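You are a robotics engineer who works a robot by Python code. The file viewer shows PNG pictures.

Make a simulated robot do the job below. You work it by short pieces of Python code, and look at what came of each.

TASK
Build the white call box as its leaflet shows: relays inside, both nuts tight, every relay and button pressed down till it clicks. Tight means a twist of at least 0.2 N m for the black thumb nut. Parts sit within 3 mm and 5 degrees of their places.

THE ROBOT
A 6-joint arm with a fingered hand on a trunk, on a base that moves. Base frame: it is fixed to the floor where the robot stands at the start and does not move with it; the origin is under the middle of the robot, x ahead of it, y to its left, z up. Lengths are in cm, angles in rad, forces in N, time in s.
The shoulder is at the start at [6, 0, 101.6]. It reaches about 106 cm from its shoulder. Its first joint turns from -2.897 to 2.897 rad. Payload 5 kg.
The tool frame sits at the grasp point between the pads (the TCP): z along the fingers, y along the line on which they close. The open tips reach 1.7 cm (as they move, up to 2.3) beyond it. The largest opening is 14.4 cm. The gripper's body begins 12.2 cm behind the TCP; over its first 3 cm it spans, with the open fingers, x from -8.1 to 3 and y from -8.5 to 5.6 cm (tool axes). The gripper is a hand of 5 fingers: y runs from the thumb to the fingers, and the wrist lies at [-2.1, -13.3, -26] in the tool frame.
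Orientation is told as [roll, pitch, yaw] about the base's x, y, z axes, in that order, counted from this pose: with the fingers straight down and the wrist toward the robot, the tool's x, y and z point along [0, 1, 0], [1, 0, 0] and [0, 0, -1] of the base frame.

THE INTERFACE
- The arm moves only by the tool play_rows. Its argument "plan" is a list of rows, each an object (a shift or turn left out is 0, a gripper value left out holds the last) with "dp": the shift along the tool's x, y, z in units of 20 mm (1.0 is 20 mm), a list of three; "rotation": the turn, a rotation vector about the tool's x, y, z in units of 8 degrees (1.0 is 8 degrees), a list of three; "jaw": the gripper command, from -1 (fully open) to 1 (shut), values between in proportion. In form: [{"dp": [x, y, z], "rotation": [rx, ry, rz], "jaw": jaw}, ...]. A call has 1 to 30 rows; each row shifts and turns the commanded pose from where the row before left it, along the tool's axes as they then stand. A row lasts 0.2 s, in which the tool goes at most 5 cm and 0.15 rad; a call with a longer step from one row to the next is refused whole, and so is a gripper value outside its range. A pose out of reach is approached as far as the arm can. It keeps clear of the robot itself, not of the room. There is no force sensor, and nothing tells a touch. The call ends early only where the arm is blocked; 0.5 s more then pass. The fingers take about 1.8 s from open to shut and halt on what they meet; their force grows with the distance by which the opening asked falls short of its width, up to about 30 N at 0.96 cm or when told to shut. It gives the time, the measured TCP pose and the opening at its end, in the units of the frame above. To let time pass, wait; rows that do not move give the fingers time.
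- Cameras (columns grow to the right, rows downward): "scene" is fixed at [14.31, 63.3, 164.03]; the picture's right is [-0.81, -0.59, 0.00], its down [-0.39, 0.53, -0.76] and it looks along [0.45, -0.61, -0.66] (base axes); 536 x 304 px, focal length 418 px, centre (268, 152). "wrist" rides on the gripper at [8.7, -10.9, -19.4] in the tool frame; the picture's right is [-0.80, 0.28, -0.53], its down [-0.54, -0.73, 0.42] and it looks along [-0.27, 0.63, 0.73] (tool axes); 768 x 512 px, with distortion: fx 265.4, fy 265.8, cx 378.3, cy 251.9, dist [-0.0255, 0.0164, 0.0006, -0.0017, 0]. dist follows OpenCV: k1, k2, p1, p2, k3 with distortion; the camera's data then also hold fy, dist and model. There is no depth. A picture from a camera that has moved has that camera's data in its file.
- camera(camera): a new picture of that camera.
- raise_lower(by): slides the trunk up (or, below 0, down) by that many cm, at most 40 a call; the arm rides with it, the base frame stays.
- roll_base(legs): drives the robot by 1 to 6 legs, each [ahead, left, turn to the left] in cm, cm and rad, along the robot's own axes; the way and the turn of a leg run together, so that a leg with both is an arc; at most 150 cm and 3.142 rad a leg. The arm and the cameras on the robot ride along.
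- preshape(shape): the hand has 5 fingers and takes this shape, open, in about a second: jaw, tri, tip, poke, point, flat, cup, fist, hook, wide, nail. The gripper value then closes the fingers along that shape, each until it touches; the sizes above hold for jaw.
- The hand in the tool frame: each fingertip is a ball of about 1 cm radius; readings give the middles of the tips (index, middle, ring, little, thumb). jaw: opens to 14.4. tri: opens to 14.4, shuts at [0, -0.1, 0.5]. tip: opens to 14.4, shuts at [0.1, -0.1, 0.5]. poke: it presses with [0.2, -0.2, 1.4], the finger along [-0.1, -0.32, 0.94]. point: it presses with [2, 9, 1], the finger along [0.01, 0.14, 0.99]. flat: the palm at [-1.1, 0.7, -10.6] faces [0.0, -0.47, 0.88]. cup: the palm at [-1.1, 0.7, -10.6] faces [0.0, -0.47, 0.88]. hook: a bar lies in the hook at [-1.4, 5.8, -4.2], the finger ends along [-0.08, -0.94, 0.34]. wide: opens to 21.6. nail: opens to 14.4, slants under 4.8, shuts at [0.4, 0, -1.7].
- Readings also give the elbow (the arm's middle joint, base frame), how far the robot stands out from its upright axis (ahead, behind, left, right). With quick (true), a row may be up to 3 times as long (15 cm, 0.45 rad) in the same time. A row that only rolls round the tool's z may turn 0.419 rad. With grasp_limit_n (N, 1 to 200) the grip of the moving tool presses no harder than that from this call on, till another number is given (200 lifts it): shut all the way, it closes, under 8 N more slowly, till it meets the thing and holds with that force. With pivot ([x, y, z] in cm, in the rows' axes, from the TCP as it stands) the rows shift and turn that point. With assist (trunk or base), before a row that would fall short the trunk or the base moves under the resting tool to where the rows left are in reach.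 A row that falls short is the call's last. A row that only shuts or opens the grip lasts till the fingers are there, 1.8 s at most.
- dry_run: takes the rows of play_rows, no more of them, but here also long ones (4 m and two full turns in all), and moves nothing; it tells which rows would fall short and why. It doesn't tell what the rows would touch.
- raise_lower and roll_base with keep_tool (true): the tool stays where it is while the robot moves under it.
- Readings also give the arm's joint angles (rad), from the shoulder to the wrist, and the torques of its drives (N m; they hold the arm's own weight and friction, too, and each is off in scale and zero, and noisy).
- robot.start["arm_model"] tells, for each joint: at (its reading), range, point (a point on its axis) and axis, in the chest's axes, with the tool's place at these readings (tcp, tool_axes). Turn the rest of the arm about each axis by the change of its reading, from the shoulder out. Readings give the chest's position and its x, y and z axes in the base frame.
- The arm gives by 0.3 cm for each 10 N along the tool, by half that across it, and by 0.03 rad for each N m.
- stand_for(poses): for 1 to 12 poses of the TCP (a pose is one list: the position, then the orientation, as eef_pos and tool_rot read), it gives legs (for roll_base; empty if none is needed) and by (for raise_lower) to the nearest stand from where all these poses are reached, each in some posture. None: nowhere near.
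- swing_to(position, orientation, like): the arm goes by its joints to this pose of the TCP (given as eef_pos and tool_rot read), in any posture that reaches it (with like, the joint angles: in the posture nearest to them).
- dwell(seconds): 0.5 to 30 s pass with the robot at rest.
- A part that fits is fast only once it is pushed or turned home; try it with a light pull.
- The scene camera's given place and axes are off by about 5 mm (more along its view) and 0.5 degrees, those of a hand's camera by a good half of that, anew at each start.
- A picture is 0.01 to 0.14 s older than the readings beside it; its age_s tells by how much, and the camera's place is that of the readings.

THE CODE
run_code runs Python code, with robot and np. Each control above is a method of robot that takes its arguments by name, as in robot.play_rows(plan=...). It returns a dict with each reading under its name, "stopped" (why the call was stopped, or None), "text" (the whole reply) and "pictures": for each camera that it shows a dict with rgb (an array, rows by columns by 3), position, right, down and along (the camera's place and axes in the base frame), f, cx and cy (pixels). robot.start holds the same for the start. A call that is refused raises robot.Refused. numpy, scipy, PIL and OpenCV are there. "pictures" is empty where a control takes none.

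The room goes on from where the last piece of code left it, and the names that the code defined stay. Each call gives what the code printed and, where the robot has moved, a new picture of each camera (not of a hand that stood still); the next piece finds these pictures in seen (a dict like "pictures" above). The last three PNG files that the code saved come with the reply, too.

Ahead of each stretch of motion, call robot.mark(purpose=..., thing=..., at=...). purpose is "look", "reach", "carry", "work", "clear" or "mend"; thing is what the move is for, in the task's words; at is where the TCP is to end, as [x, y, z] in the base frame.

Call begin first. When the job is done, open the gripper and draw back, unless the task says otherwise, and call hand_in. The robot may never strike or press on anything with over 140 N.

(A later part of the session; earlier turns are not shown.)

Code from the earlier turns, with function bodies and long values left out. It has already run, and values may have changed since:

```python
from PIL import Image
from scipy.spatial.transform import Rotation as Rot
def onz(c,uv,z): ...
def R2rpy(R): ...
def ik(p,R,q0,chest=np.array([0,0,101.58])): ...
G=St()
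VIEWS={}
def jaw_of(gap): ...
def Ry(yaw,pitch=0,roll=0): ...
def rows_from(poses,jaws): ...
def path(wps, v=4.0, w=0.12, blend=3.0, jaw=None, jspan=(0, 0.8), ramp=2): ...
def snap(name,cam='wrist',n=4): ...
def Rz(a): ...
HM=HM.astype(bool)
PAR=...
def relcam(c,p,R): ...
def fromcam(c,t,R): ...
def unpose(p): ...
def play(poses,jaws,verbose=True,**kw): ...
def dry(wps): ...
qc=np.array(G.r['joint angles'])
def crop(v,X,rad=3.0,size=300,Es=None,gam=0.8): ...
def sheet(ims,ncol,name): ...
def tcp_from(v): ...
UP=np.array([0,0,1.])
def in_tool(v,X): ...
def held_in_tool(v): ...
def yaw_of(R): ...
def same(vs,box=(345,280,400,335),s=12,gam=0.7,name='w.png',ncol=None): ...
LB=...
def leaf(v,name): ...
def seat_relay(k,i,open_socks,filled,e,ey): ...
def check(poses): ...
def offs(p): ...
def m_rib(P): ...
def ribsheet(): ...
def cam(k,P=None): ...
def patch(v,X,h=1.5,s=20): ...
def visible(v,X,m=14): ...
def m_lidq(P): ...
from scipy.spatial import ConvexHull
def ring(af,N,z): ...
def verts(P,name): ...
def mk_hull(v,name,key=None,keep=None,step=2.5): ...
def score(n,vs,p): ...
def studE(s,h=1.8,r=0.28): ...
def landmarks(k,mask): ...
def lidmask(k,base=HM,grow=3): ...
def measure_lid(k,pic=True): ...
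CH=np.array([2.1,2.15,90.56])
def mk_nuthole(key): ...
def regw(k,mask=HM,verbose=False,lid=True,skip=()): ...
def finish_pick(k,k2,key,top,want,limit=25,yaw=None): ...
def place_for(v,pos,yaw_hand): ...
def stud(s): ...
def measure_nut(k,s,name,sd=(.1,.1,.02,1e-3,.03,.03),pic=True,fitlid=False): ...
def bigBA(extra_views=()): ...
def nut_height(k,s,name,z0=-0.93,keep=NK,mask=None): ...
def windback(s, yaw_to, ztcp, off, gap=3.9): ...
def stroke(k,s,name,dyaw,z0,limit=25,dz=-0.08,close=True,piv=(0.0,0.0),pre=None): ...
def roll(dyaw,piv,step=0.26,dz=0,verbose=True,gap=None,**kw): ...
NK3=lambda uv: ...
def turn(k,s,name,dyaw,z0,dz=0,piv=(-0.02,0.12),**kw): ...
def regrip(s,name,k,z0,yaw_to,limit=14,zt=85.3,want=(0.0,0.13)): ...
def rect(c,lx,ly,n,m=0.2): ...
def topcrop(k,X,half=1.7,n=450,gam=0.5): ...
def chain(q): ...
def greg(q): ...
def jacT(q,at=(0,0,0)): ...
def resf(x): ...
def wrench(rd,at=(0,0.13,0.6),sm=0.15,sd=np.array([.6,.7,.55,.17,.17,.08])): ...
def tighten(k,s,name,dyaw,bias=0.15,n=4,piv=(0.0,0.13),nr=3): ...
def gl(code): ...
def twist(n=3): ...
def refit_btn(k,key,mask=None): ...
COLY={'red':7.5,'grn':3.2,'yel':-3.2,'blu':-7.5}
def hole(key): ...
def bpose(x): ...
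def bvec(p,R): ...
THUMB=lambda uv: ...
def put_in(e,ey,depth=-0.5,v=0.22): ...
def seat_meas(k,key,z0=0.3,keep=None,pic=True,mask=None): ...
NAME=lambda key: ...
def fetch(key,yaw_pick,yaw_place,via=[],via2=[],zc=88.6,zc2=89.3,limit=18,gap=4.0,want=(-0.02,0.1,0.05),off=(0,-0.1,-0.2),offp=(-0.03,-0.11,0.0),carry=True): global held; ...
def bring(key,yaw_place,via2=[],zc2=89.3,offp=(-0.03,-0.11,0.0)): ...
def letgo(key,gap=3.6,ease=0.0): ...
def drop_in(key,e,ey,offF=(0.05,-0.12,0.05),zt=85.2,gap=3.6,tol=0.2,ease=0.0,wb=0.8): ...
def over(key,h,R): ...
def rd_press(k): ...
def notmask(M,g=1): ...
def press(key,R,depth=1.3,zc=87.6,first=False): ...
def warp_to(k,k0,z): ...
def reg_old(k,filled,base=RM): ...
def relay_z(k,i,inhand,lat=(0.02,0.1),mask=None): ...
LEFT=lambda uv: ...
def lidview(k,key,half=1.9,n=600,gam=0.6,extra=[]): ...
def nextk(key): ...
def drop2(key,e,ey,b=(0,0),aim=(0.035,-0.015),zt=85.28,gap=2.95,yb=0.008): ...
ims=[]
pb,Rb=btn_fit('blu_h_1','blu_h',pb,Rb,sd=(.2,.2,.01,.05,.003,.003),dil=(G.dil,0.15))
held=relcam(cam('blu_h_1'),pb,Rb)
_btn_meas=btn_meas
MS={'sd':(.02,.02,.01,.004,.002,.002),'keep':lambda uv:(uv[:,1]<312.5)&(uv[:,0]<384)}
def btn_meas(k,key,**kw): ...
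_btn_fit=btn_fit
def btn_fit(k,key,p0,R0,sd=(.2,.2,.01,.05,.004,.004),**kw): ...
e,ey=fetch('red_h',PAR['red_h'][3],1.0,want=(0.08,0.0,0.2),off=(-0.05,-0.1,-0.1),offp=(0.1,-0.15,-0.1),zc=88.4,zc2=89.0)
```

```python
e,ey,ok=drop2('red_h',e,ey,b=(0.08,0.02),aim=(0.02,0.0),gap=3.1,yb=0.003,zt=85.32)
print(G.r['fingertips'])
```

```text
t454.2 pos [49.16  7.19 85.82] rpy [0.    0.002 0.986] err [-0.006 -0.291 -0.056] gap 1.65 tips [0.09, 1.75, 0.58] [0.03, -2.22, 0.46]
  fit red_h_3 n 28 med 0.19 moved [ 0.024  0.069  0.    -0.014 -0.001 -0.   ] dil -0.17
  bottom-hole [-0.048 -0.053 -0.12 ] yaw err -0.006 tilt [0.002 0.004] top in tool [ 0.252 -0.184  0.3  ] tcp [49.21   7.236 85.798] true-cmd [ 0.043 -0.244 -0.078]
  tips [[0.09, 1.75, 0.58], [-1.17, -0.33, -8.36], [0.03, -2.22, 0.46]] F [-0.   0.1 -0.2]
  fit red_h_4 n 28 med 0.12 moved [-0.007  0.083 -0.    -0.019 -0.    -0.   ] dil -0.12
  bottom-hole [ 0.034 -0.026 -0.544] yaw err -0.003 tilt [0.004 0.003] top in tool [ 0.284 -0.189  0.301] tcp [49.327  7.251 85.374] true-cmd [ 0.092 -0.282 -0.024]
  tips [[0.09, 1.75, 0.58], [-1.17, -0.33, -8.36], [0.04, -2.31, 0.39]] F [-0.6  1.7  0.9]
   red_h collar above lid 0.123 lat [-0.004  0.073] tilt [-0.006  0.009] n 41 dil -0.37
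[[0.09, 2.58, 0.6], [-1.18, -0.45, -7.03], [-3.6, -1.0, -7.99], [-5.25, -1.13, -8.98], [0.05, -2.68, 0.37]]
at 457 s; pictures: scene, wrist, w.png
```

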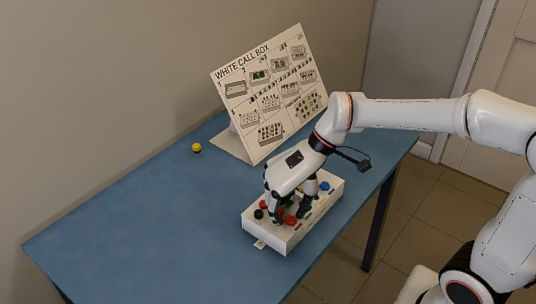

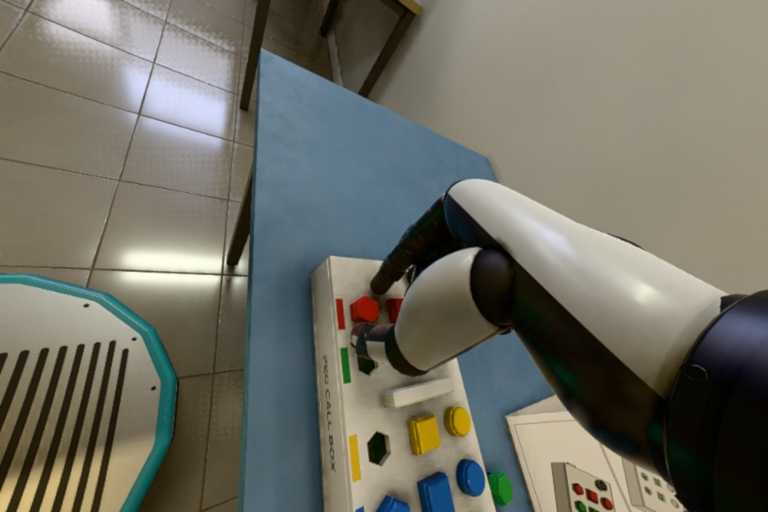

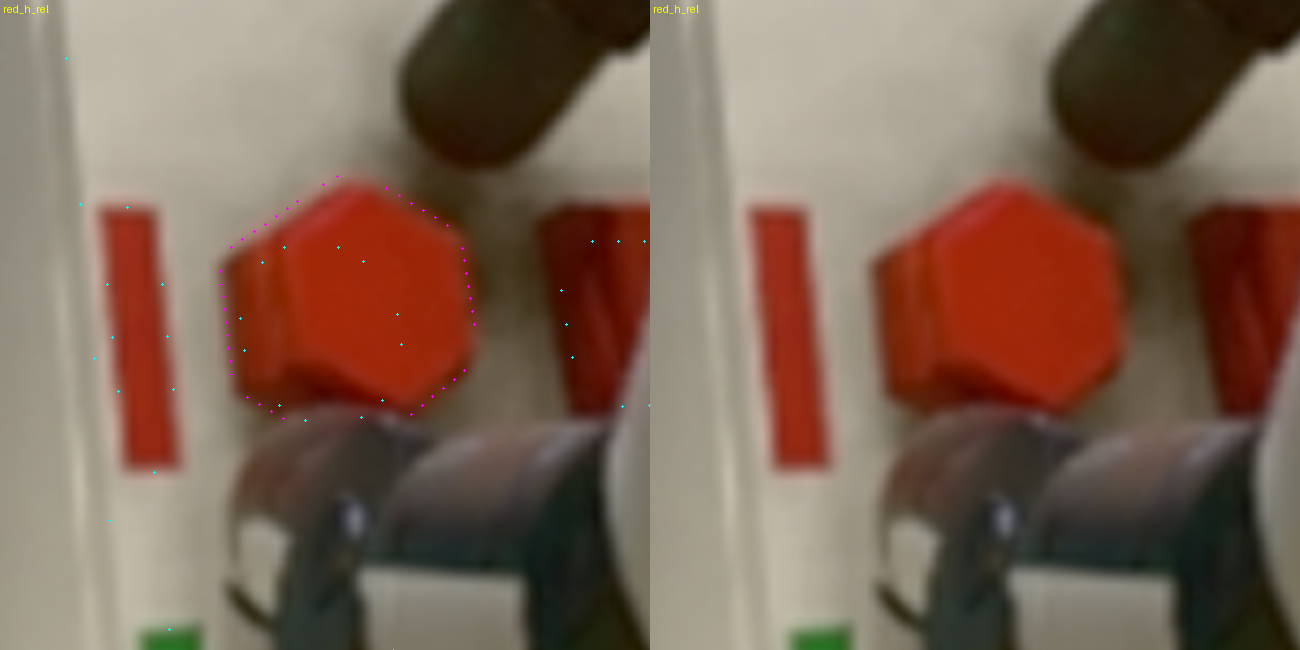

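```python
FILLED={c+'_'+s for c in COLY for s in 'rs'}|{'blu_h','red_h'}
_m_lidq=m_lidq
def m_lidq(P):
    E,pol,wv=_m_lidq(P); kp=np.ones(len(E),bool); kp[-16:]=False
    for i,c in enumerate(('red','grn','yel','blu')):
        for j,s in enumerate('rsh'):
            if c+'_'+s in FILLED: a=64+44*i+12*j; kp[a:a+12]=False
    return E[kp],pol[kp],wv
print(len(_m_lidq(PAR)[0]),len(m_lidq(PAR)[0]))
y=PAR['grn_h'][3]+2*np.pi/3; print(y,dry([(G.p+UP*3.3,G.R),(np.r_[PAR['grn_h'][:2],88.6],Ry(y)),(np.r_[PAR['grn_h'][:2],80.0],Ry(y+0.05))])[:120])
e,ey=fetch('grn_h',y,1.0,want=(0.08,0.0,0.17),off=(0.05,-0.2,-0.15),offp=(0.1,-0.22,-0.1),zc=88.8,zc2=89.0)
same(['grn_h_1','grn_h_2'],box=(345,280,400,335),s=10,name='w2.png',gam=0.7)
```

```text
256 120
1.5042116355171258 every row is in reach
fingertips at the last pose, as now bent (base frame): [[65.2, -10.2, 79.2], [66.3, -13.3, 86.8], 
t460.3 pos [ 64.82 -12.52  81.64] rpy [ 0.005 -0.002  1.502] err [-0.133 -0.119 -0.28 ] gap 3.78 tips [0.07, 2.9, 0.59] [-0.08, -3.11, 0.36]
grn_h refit by [-0.003 -0.02  -0.     0.011] in tool [-0.038 -0.152  1.395]
t462.6 pos [ 65.06 -12.79  80.59] rpy [0.    0.001 1.515] err [ 0.005 -0.232 -0.104] gap 1.86 tips [0.14, 1.96, 0.6] [0.02, -2.06, 0.38]
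tcp [ 65.159 -12.779  80.426] torq [-0.31, -31.68, 0.28, -14.81, 1.95, 1.6, 0.02] [-0.93, -31.17, 0.02, -15.49, 2.05, 1.56, 0.04]
  fit grn_h_1 n 31 med 0.18 moved [-0.013  0.017  0.     0.015 -0.001 -0.001] dil -0.07
top in tool [0.22  0.169 0.209] gap 1.86
t465.2 pos [48.92  2.78 86.22] rpy [0.004 0.001 0.993] err [ 0.202 -0.148 -0.158] gap 1.86 tips [0.14, 1.96, 0.6] [0.02, -2.06, 0.38]
  fit grn_h_2 n 26 med 0.21 moved [ 0.033 -0.031  0.001  0.019 -0.002 -0.001] dil -0.01
  bottom-hole [0.132 0.096 0.315] yaw err 0.024 tilt [-0.003  0.005] top in tool [0.177 0.162 0.208] tcp [48.924  2.844 86.143] true-cmd [ 0.206 -0.084 -0.235]
  tips [[0.14, 1.96, 0.6], [-1.17, -0.39, -8.34], [0.02, -2.06, 0.38]] F [ 0.1 -0.8 -1.3]
at 465 s; pictures: scene, wrist, w.png, w2.png
```

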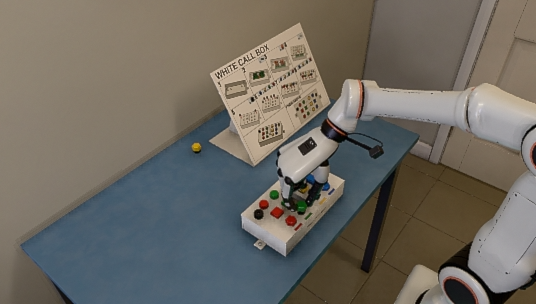

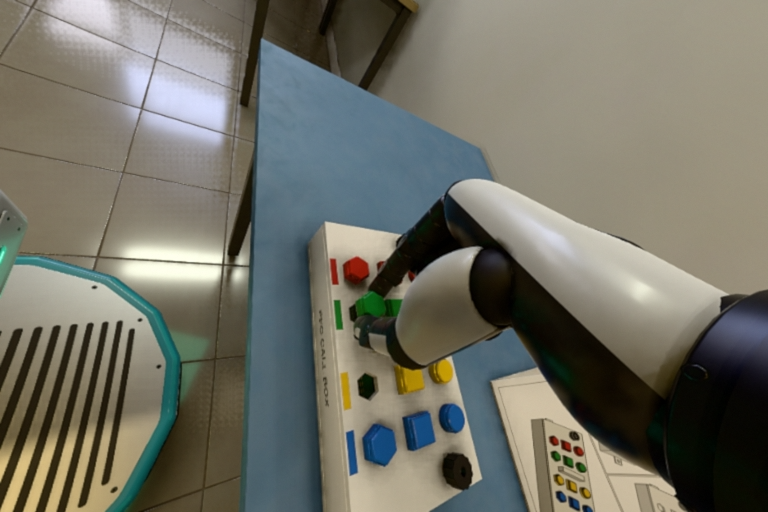

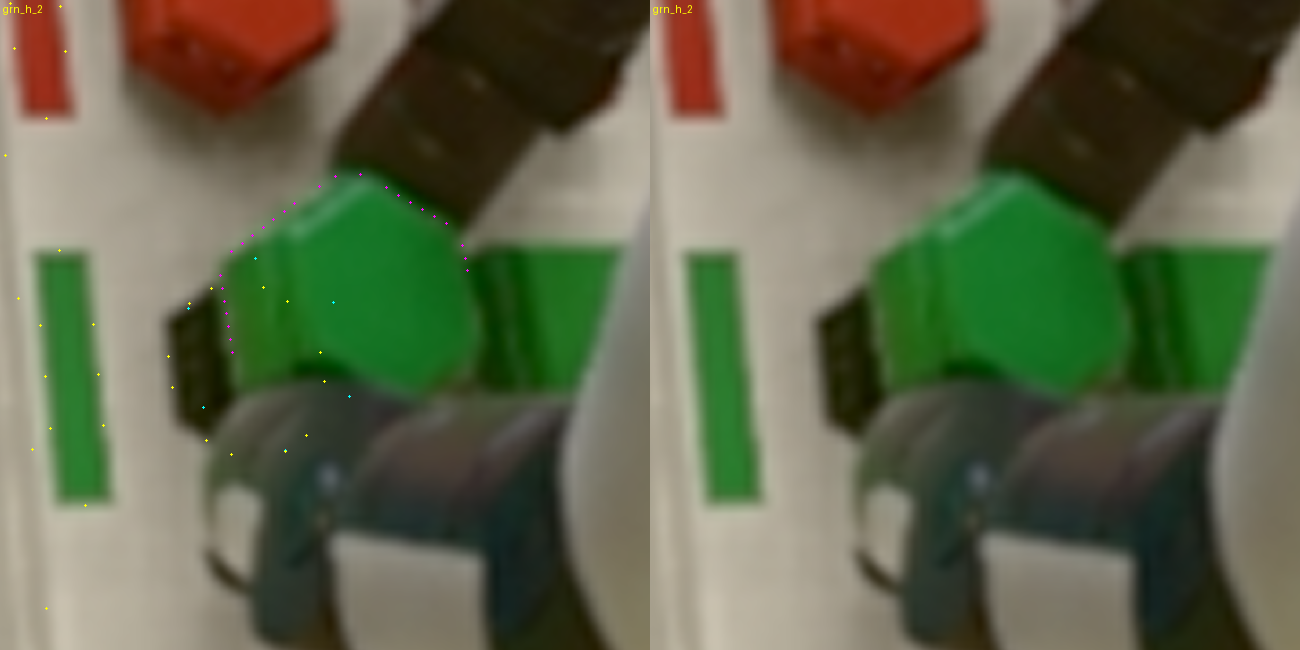

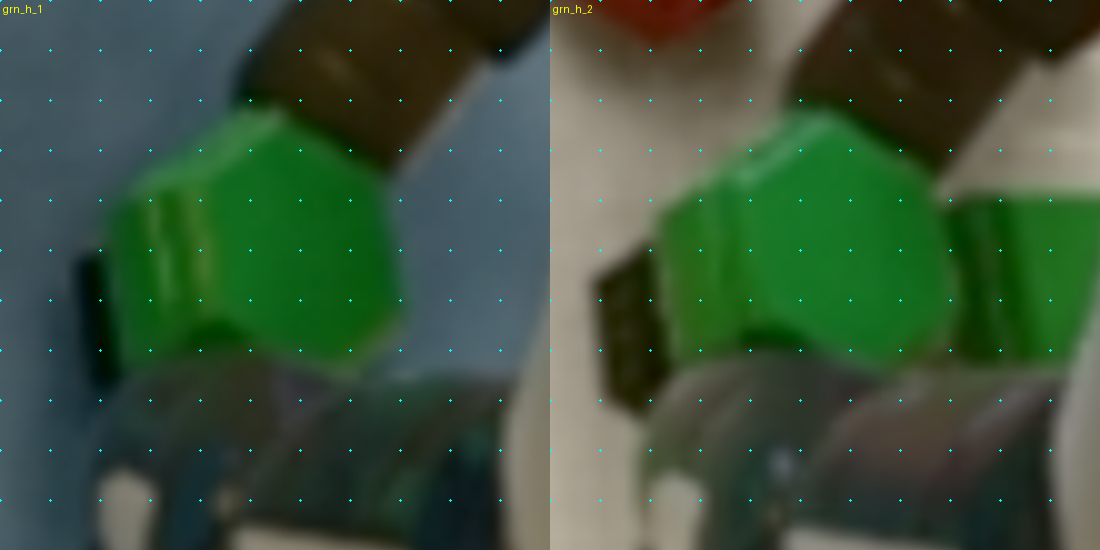

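```python
e,ey,ok=drop2('grn_h',e,ey,b=(0.0,-0.03),aim=(0.03,0.0),gap=3.0,yb=0.012,zt=85.32)
print(G.r['fingertips'])
# leaflet and its stand, from the stored views
print(LB)
for nm,uv,z in (('plate corner',(995/2-.25,770/2-.25),77.9),('plate edge',(950/2,1020/2),77.9),('fin foot',(1078/2,868/2),77.9),('fin foot near',(1073/2,1020/2),77.9)):
    print(nm,onz(cam('red_h_0'),np.array(uv),z))
Ls=[np.array([LB[0]+(LB[1]-LB[0])*s for s in np.linspace(0,1,14)])]
sheet([crop('sc6',[82,-8,88],22,750,Ls,gam=0.8),crop('i11_4',[82,-8,84],14,750,Ls,gam=0.8)],2,'w2.png')
```

```text
t466.1 pos [48.75  2.59 85.76] rpy [0.003 0.002 0.984] err [ 0.137 -0.271 -0.222] gap 1.86 tips [0.14, 1.96, 0.6] [0.02, -2.06, 0.38]
  fit grn_h_3 n 26 med 0.27 moved [ 0.029 -0.033  0.     0.026 -0.002 -0.001] dil -0.09
  bottom-hole [ 0.07  -0.065 -0.027] yaw err 0.021 tilt [-0.002  0.003] top in tool [0.18  0.158 0.209] tcp [48.866  2.679 85.799] true-cmd [ 0.253 -0.183 -0.183]
  tips [[0.14, 1.96, 0.6], [-1.17, -0.39, -8.34], [0.02, -2.06, 0.38]] F [-0.   0.8  0.8]
  fit grn_h_4 n 25 med 0.29 moved [ 0.057 -0.033  0.001  0.009 -0.002 -0.001] dil 0.05
  bottom-hole [ 0.059  0.055 -0.442] yaw err -0.003 tilt [0.001 0.003] top in tool [0.156 0.174 0.208] tcp [48.833  2.799 85.384] true-cmd [ 0.259 -0.127 -0.119]
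  tips [[0.14, 1.96, 0.6], [-1.17, -0.39, -8.34], [0.02, -2.06, 0.38]] F [-0.1  0.   0. ]
   grn_h collar above lid 0.166 lat [-0.004  0.056] tilt [-0.002  0.007] n 40 dil -0.62
[[0.01, 2.6, 0.55], [-1.33, -0.59, -7.12], [-3.62, -0.98, -8.23], [-5.23, -1.16, -9.04], [0.02, -2.59, 0.43]]
[array([72.013, -7.618, 77.93 ]), array([ 84.466, -50.154, 104.086]), array([ 86.859,  -8.363, 104.193])]
plate corner [90.956 -8.715 77.9  ]
plate edge [78.406 -7.79  77.9  ]
fin foot [ 89.449 -17.033  77.9  ]
fin foot near [ 81.892 -16.601  77.9  ]
at 469 s; pictures: scene, wrist, w.png, w2.png
```

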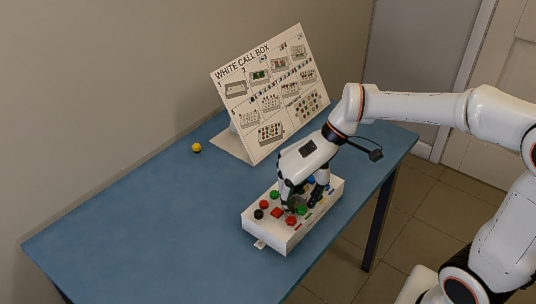

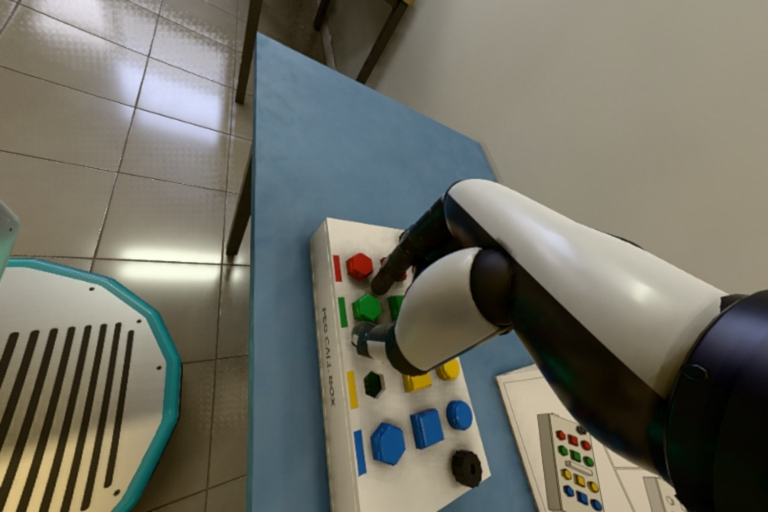

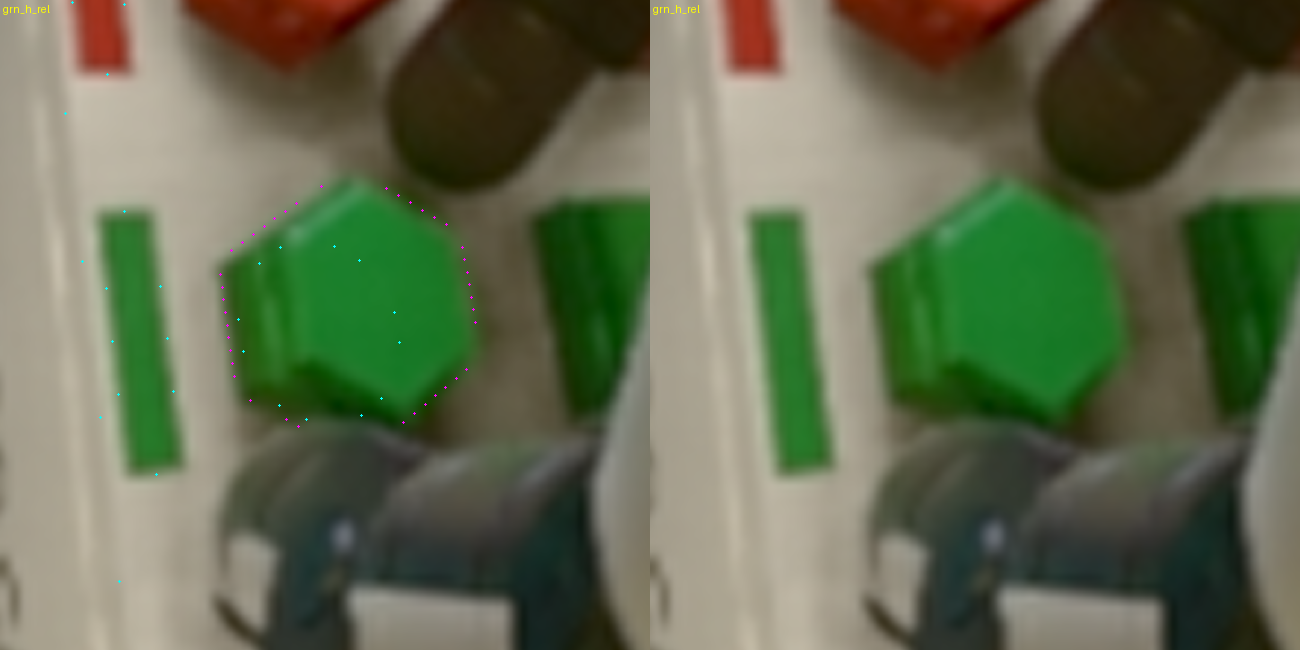

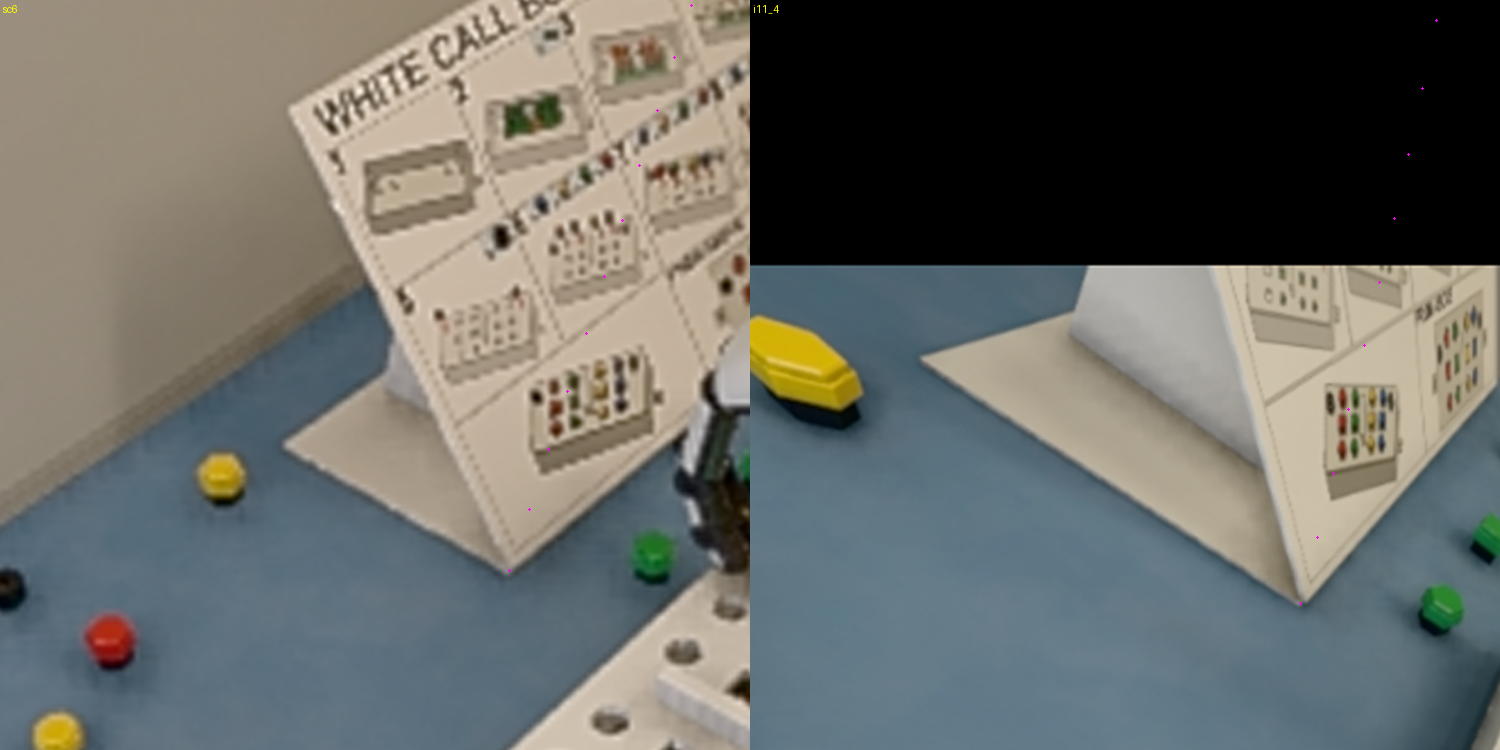

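```python
FILLED.add('grn_h')
a_,b_=LB[0],LB[2]; d_=(LB[1]-LB[2])/np.linalg.norm(LB[1]-LB[2])
LP=np.array([a_+(b_-a_)*s+d_*t for s in np.linspace(0,1,61) for t in np.arange(0,30,0.7)])
def boxd(Q,lo,hi): return np.linalg.norm(np.maximum(0,np.maximum(np.array(lo)-Q,Q-np.array(hi))),axis=1).min()
def segd(Q,a,b,r):
    a,b=np.array(a,float),np.array(b,float); t=np.clip((Q-a)@(b-a)/((b-a)@(b-a)),0,1); return np.linalg.norm(Q-a-t[:,None]*(b-a),axis=1).min()-r
def clear_leaf(p,R):
    Q=(LP-p)@R
    return np.round([boxd(Q,(-8.2,-1.5,-15.2),(3.4,5.8,-5)),boxd(Q,(-8.2,-8.5,-18.4),(3.4,3,-12.2)),segd(Q,(-2.1,-6,-16.3),(-2.1,-14,-27),5.5),boxd(Q,(-1.5,-7,-8),(1.5,7,2))],1)
yh=PAR['yel_h'][3]-np.pi/3; Rp=Ry(yh); P=np.r_[PAR['yel_h'][:2],80.4]; print(yh,P)
for dz in (0,1.5,3,5): print(dz,clear_leaf(P+UP*dz,Rp),clear_leaf(P+[0,2,dz],Rp))
wps=[(np.r_[G.p[:2],89.0],G.R),([74,9,88],Ry(-0.35)),(P+[-1.0,3.5,4.2],Rp),(P+[0,0,1.5],Rp)]
poses,jaws=path(wps,3.3,0.135,3.0,jaw_of(4.0)); print(len(poses))
for p,Rr in poses[5:]: print(np.round(p,1),round(yaw_of(Rr@Ry(0).T),2),clear_leaf(p,Rr))
print(robot.dry_run(plan=rows_from(poses+[(P,Rp)],[None]*(len(poses)+1)))['text'][:300])
```

```text
-0.8813033374865136 [90.63  -2.703 80.4  ]
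0 [ 1.8  0.5  3.6 10.7] [ 2.9  1.7  5.5 11.9]
1.5 [ 1.2  0.   3.4 10.1] [ 2.4  1.1  5.4 11.3]
3 [0.6 0.  3.4 9.6] [ 1.8  0.5  5.4 10.7]
5 [0.  0.  3.4 8.8] [ 1.   0.1  5.4 10. ]
20
[59.   5.4 88.6] 0.43 [14.1 18.7 24.5 17.5]
[61.5  6.  88.5] 0.3 [12.6 17.3 23.2 16.1]
[64.   6.6 88.4] 0.17 [11.2 16.  22.  14.9]
[66.4  7.2 88.3] 0.04 [10.1 14.9 21.  14.1]
[68.9  7.8 88.2] -0.09 [ 9.2 13.9 20.  13.5]
[71.4  8.4 88.1] -0.21 [ 8.5 13.1 19.2 13.3]
[74.1  8.5 87.9] -0.34 [ 7.5 11.9 18.  12.7]
[77.   7.4 87.4] -0.45 [ 5.7  9.9 15.9 11.2]
[79.7  6.  86.8] -0.54 [ 4.   7.6 13.5  9.7]
[82.4  4.6 86.2] -0.64 [ 2.7  5.4 11.3  9. ]
[85.1  3.2 85.6] -0.73 [1.4 3.4 9.3 9.2]
[87.8  1.7 85. ] -0.82 [0.9 2.1 7.6 9.8]
[89.9 -0.3 83.7] -0.88 [ 1.3  0.5  5.7 10.3]
[90.4 -1.9 82.5] -0.88 [ 1.3  0.1  4.2 10.2]
[90.6 -2.7 81.9] -0.88 [ 1.2  0.   3.4 10.1]
every row is in reach
fingertips at the last pose, as now bent (base frame): [[92.5, -4.8, 79.5], [89.5, -3.3, 87.2], [87.5, -4.4, 88.3], [86.1, -5.3, 89.2], [89.1, -0.8, 79.7]]
at 469 s; pictures: scene, wrist
```

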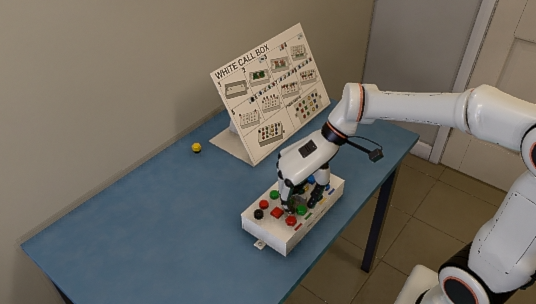

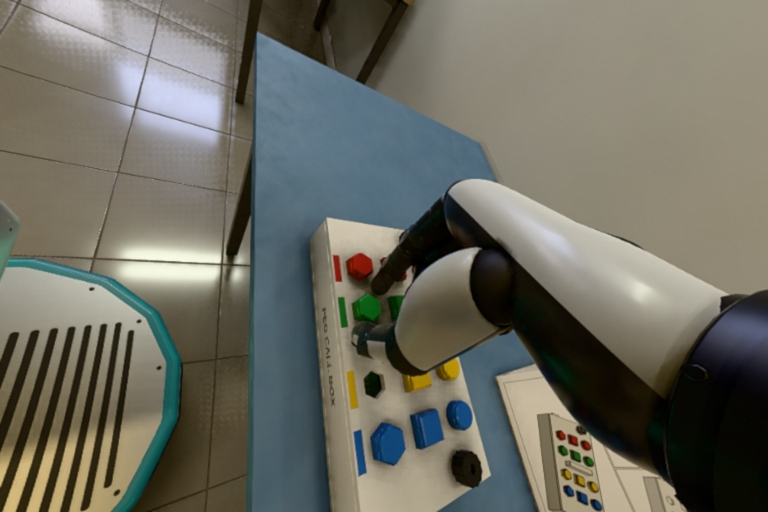

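```python
HP=np.array([(x,y,z) for x in (-8.2,3.4) for y,z in [(5.8,-5),(5.8,-12),(1.5,-15.2),(-2,-18.4),(-8.5,-18.4),(-8.5,-12.2),(-1.5,-5)]]); HE=ConvexHull(HP).equations
def clear2(p,R):
    Q=(LP-p)@R; return round(min((Q@HE[:,:3].T+HE[:,3]).max(1).min(),segd(Q,(-2.1,-6,-16.3),(-2.1,-14,-27),5.5)),1)
Rt=Rp@Rot.from_rotvec([0,-0.055,0]).as_matrix(); print('wrist shift',Rt@[0,0,-26]-Rp@[0,0,-26])
Pg=P-Rt@np.array([0.08,0,0])
wps=[(np.r_[G.p[:2],89.0],G.R),([73,10,88],Ry(-0.35)),(Pg+[-1.0,5.0,3.8],Rt),(Pg+[0,0.5,2.7],Rt),(Pg+[0,0,1.4],Rt)]
poses,jaws=path(wps,3.2,0.135,2.5,jaw_of(4.0)); print(len(poses))
print([(np.round(p,1).tolist(),clear2(p,Rr)) for p,Rr in poses[12:]],clear2(Pg,Rt))
print(robot.dry_run(plan=rows_from(poses+[(Pg,Rt)],[None]*(len(poses)+1)))['text'][:300])
print([round(ik(p,Rr,qc,np.array(CH))[0][3],2) for p,Rr in poses[-7:]],[round(ik(p,Rr,qc,np.array(CH))[0][1],2) for p,Rr in poses[:9]])
```

```text
wrist shift [ 1.103  0.909 -0.039]
20
[([77.5, 7.9, 87.0], np.float64(4.5)), ([80.4, 6.5, 86.3], np.float64(3.5)), ([83.2, 5.2, 85.7], np.float64(2.7)), ([86.1, 3.9, 85.0], np.float64(2.5)), ([88.8, 2.3, 84.3], np.float64(2.7)), ([90.1, -0.4, 83.6], np.float64(1.8)), ([90.5, -2.3, 82.7], np.float64(1.1)), ([90.6, -2.8, 81.8], np.float64(1.0))] 1.4
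every row is in reach
fingertips at the last pose, as now bent (base frame): [[92.4, -4.9, 79.6], [89.7, -3.1, 87.3], [87.7, -4.2, 88.6], [86.4, -5.0, 89.5], [89.0, -0.9, 79.8]]
[np.float64(1.33), np.float64(1.16), np.float64(0.95), np.float64(0.68), np.float64(0.52), np.float64(0.52), np.float64(0.56)] [np.float64(-0.18), np.float64(-0.19), np.float64(-0.18), np.float64(-0.17), np.float64(-0.14), np.float64(-0.11), np.float64(-0.06), np.float64(-0.01), np.float64(0.05)]
at 469 s; pictures: scene, wrist
```

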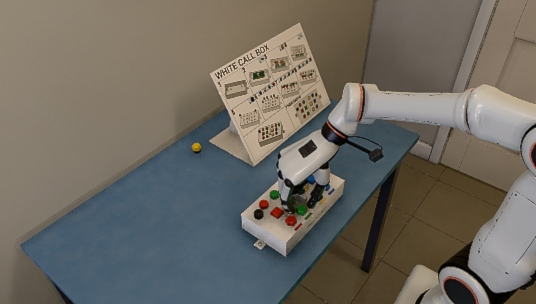

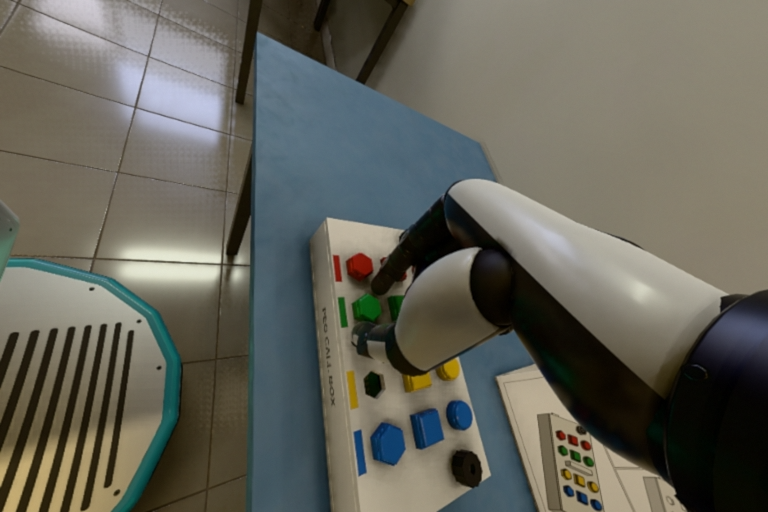

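```python
key='yel_h'; k=key+'_'
robot.mark(purpose='reach',thing=NAME(key),at=Pg.tolist())
poses=[(p+np.array([0,0.15,0.15])*min(1,j/8),Rr) for j,(p,Rr) in enumerate(poses)]
check(poses); play(poses,jaws); G.yaw=yh
snap(k+'0'); PAR['v_'+k+'0']=np.zeros(6); print(wrench(G.r)[0])
regw(k+'0',HM,verbose=True); print(tcp_from(k+'0')[0]); y0=PAR[key].copy(); refit_btn(k+'0',key)
snap('sc7','scene',6)
sheet([crop(k+'0',PAR[key][:3]+UP*1.3,3.5,700,[mk_hull(k+'0',key)(PAR)[0]],gam=0.7),crop('sc7',[85,-6,92],18,700,gam=0.8)],2,'w.png')
```

```text
t473.2 pos [90.64 -2.88 81.69] rpy [-0.059  0.004 -0.876] err [ 0.071 -0.277 -0.264] gap 3.93 tips [-0.01, 2.93, 0.64] [0.0, -3.14, 0.33]
[ 0.929 -0.488 -0.796  0.023  0.021  0.128]
yel_h_0/m_lidq n0 0.00 | yel_h_0/yel_h n31 0.18
v_yel_h_0 [-0.137  -0.0245 -0.0061  0.0001 -0.0007  0.0002] sd [0.043 0.046 0.08  0.002 0.002 0.002]
[90.611 -2.674 81.566]
yel_h refit by [ 0.001 -0.005  0.     0.   ] in tool [0.074 0.046 1.346]
at 473 s; pictures: scene, wrist, w.png
```

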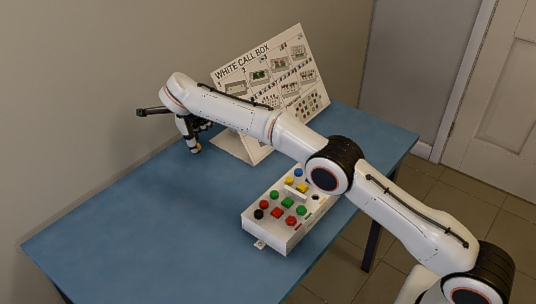

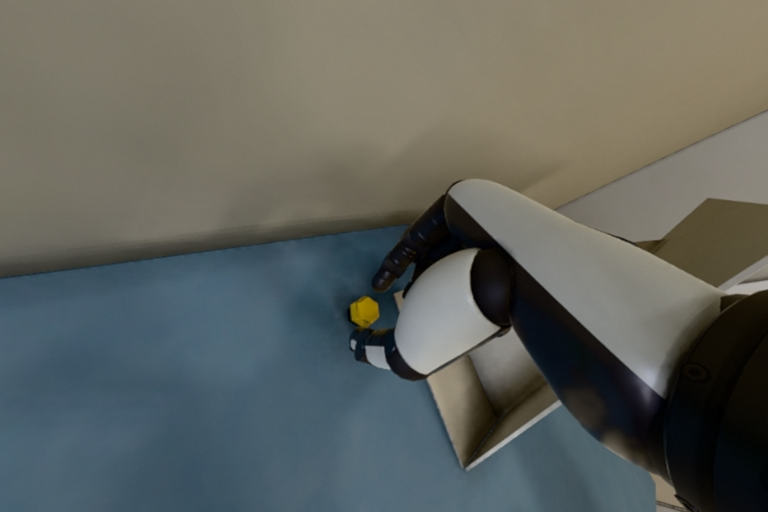

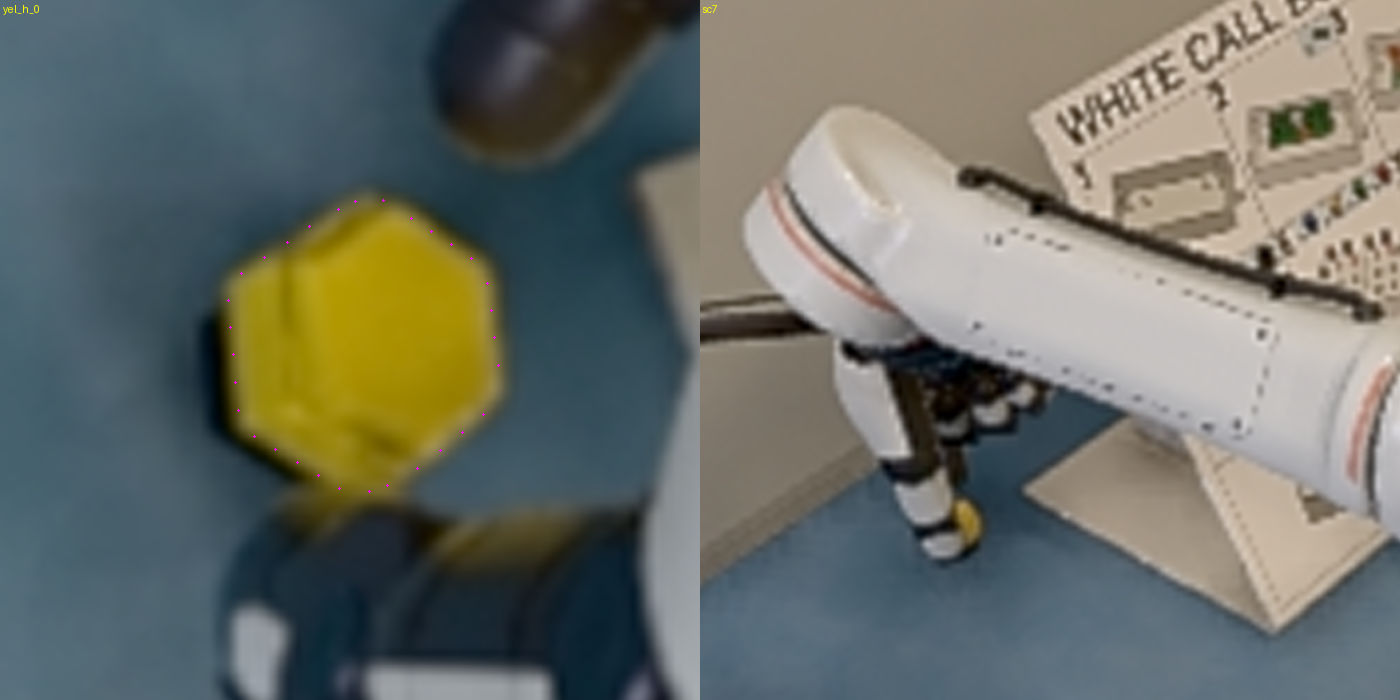

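```python
pb,Rb=unpose(PAR[key]); btn_fit(k+'0',key,pb,Rb,keep=None,sd=(.2,.2,.001,.05,.001,.001),verbose=False); G.dil=G.fit[2]
finish_pick(k+'0',k+'1',key,2.35,(0.06,0.02,0.17),limit=18)
PAR['v_'+k+'1']=PAR['v_'+k+'0'].copy()
print('tcp',tcp_from(k+'1')[0],'cmd',G.p,'prev cmd',VIEWS[k+'0']['cmd'][0],tcp_from(k+'0')[0])
pb,Rb=btn_fit(k+'1',key,pb,Rb,dil=(G.dil,0.15)); held=relcam(cam(k+'1'),pb,Rb); t=in_tool(k+'1',pb+Rb@[0,0,2.35]); print('top in tool',t,'gap',G.r['finger_gap'])
if G.r['finger_gap']<1.2 or np.abs(t[:2]).max()>0.5: raise RuntimeError('odd hold')
t,Ro=held_in_tool(k+'1'); y0=yaw_of(Ry(0)@Ro); per=np.pi/3; yb_=PAR['lq'][3]+per*np.round((-1.09+y0-PAR['lq'][3])/per)
Rh=Rz(yb_)@Ro.T; G.off=np.array([0.1,-0.1,-0.1]); pt=hole(key)+[0,0,0.22+0.45]-Rh@t-G.off; print(R2rpy(Rh),pt)
wps=[(G.p+[0,0.1,1.2],G.R),(G.p+[-1.0,5.0,3.5],G.R),([76,8.5,88.5],G.R),(np.r_[pt[:2],89.2],Rh),(pt,Rh)]
poses,jaws=path(wps,3.2,0.135,3.0); print(len(poses),[clear2(p,Rr) for p,Rr in poses[:12]],np.round([p for p,_ in poses[-9:]],1).tolist())
assert min(clear2(p,Rr) for p,Rr in poses)>0.9
robot.mark(purpose='carry',thing=NAME(key),at=(pt-UP*1).tolist())
check(poses); play(poses,jaws); G.yaw=R2rpy(Rh)[2]; G.lastk=k+'2'
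e,ey=btn_meas(k+'2',key)
same([k+'1',k+'2'],box=(345,280,400,335),s=10,name='w2.png',gam=0.7)
```

```text
t476.2 pos [90.56 -2.71 80.49] rpy [-0.059  0.002 -0.875] err [ 0.021 -0.056 -0.29 ] gap 2.03 tips [0.15, 1.82, 0.54] [0.04, -2.19, 0.42]
tcp [90.87 -2.71 80.41] torq [-0.24, -39.71, -0.31, -17.7, -2.01, -1.69, 0.0] [-0.53, -39.93, 0.28, -17.77, -1.91, -1.65, 0.05]
tcp [90.957 -2.602 80.335] cmd [90.539 -2.654 80.78 ] prev cmd [90.569 -2.603 81.954] [90.611 -2.674 81.566]
  fit yel_h_1 n 28 med 0.18 moved [ 0.079  0.092  0.     0.001 -0.     0.002] dil 0.07
top in tool [-0.19  -0.146  0.128] gap 2.03
[-0.055  0.001 -1.089] [48.58  -3.363 86.285]
19 [np.float64(1.2), np.float64(1.8), np.float64(2.6), np.float64(2.2), np.float64(2.6), np.float64(3.3), np.float64(5.5), np.float64(7.4), np.float64(8.3), np.float64(8.9), np.float64(9.4), np.float64(9.9)] [[66.7, 4.5, 88.7], [63.9, 3.3, 88.8], [61.0, 2.0, 88.9], [58.1, 0.8, 89.0], [55.2, -0.5, 89.0], [52.4, -1.7, 89.1], [49.5, -3.0, 88.9], [48.6, -3.4, 87.3], [48.6, -3.4, 86.3]]
t480.9 pos [48.66 -3.75 86.33] rpy [-0.057 -0.002 -1.086] err [ 0.08  -0.387  0.045] gap 2.0 tips [0.15, 1.82, 0.54] [0.04, -2.19, 0.42]
  fit yel_h_2 n 15 med 0.12 moved [-0.095 -0.003  0.001 -0.015 -0.     0.   ] dil 0.58
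  bottom-hole [-0.118 -0.079  0.525] yaw err -0.011 tilt [0.    0.003] top in tool [-0.275 -0.187  0.132] tcp [48.656 -3.53  86.259] true-cmd [ 0.077 -0.167 -0.026]
  tips [[0.15, 1.82, 0.54], [-1.2, -0.36, -8.31], [0.04, -2.19, 0.42]] F [1.2 0.  0.5]
at 481 s; pictures: scene, wrist, w.png, w2.png
```

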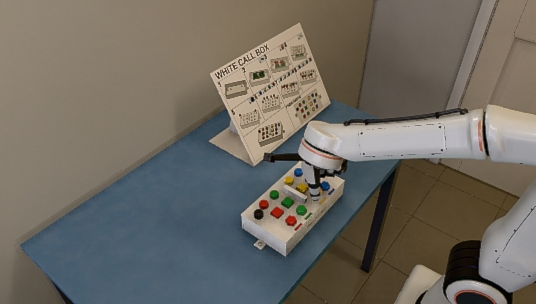

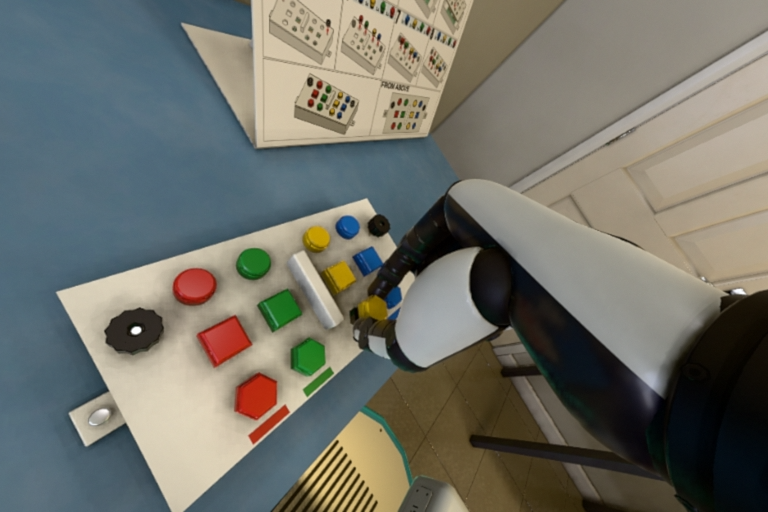

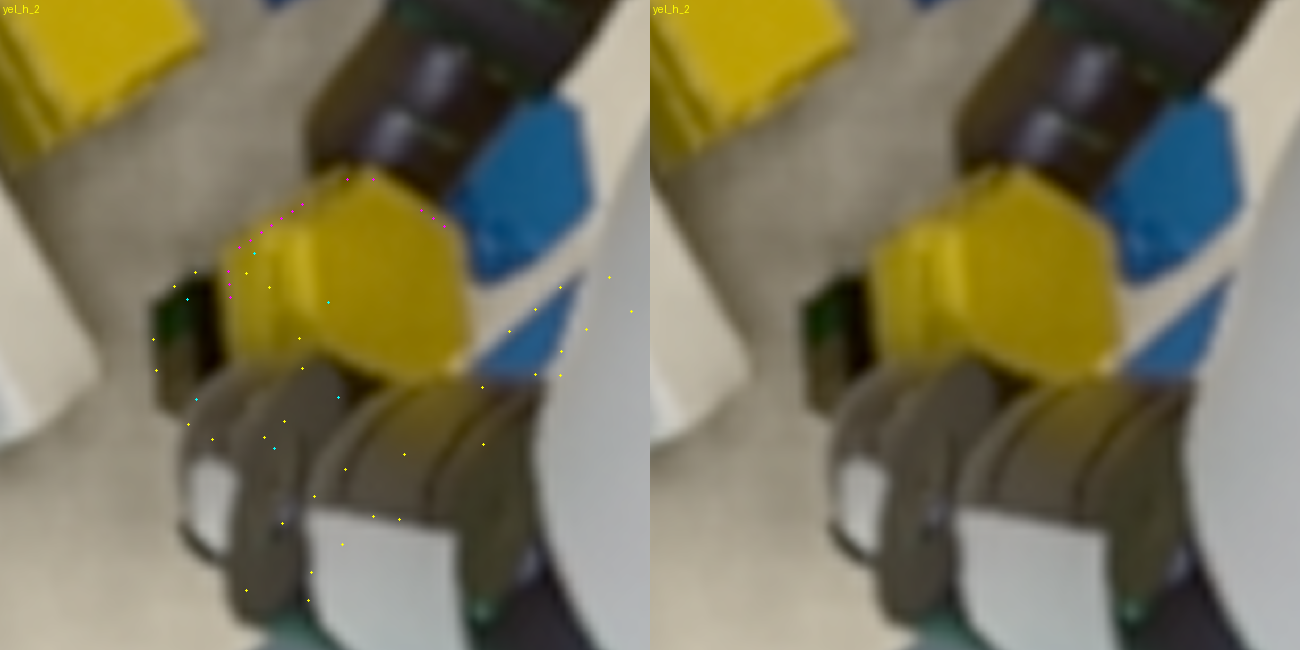

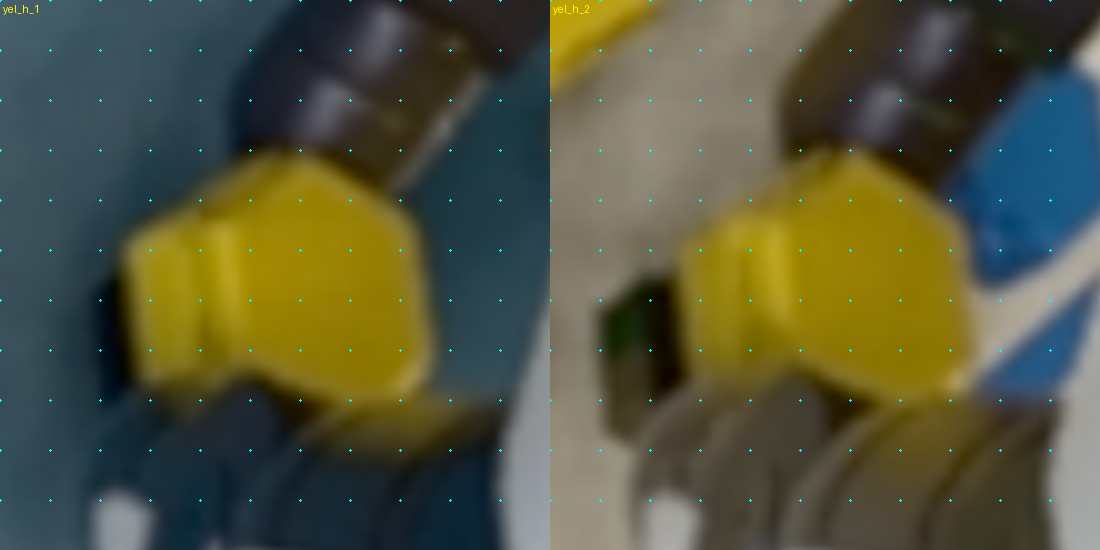

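```python
hp,hR=held; held=(hp*(1+0.08/20.1),hR)
MS['keep']=THUMB; MS['sd']=(.05,.05,.01,.015,.004,.004)
e,ey=btn_meas('yel_h_2','yel_h',pic=False); G.lastk='yel_h_2'
e,ey,ok=drop2('yel_h',e,ey,b=(0.03,0.0),aim=(0.02,0.0),gap=3.0,yb=0.0,zt=85.36)
print(G.r['fingertips'])
```

```text
fit yel_h_2 n 28 med 0.41 moved [-0.012  0.002  0.    -0.004  0.     0.002] dil 0.06
  bottom-hole [-0.053 -0.131  0.44 ] yaw err -0.000 tilt [0.002 0.003] top in tool [-0.234 -0.109  0.215] tcp [48.656 -3.53  86.259] true-cmd [ 0.077 -0.167 -0.026]
  tips [[0.15, 1.82, 0.54], [-1.2, -0.36, -8.31], [0.04, -2.19, 0.42]] F [1.2 0.  0.5]
t482.0 pos [48.72 -3.53 85.75] rpy [-0.057 -0.002 -1.086] err [ 0.097 -0.298 -0.016] gap 2.0 tips [0.15, 1.82, 0.54] [0.04, -2.19, 0.42]
  fit yel_h_3 n 28 med 0.31 moved [-0.003 -0.01   0.    -0.001  0.     0.002] dil 0.03
  bottom-hole [ 0.015  0.008 -0.21 ] yaw err 0.001 tilt [0.002 0.004] top in tool [-0.231 -0.094  0.215] tcp [48.717 -3.375 85.61 ] true-cmd [ 0.094 -0.144 -0.156]
  tips [[0.15, 1.82, 0.54], [-1.2, -0.36, -8.31], [0.04, -2.19, 0.42]] F [2.  1.4 0.5]
  fit yel_h_4 n 27 med 0.36 moved [ 0.008 -0.029  0.001  0.009  0.     0.002] dil -0.01
  bottom-hole [ 0.065  0.01  -0.416] yaw err 0.012 tilt [0.002 0.003] top in tool [-0.231 -0.072  0.214] tcp [48.756 -3.358 85.403] true-cmd [ 0.133 -0.126 -0.113]
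  tips [[0.15, 1.82, 0.54], [-1.2, -0.36, -8.31], [0.04, -2.19, 0.42]] F [2.8 0.8 1.3]
   yel_h collar above lid 0.108 lat [ 0.012 -0.005] tilt [ 0.006 -0.002] n 36 dil -0.34
[[0.01, 2.5, 0.6], [-1.33, -0.58, -7.1], [-3.51, -0.88, -8.43], [-5.21, -1.02, -9.14], [-0.02, -2.65, 0.37]]
at 484 s; pictures: scene, wrist, w.png
```

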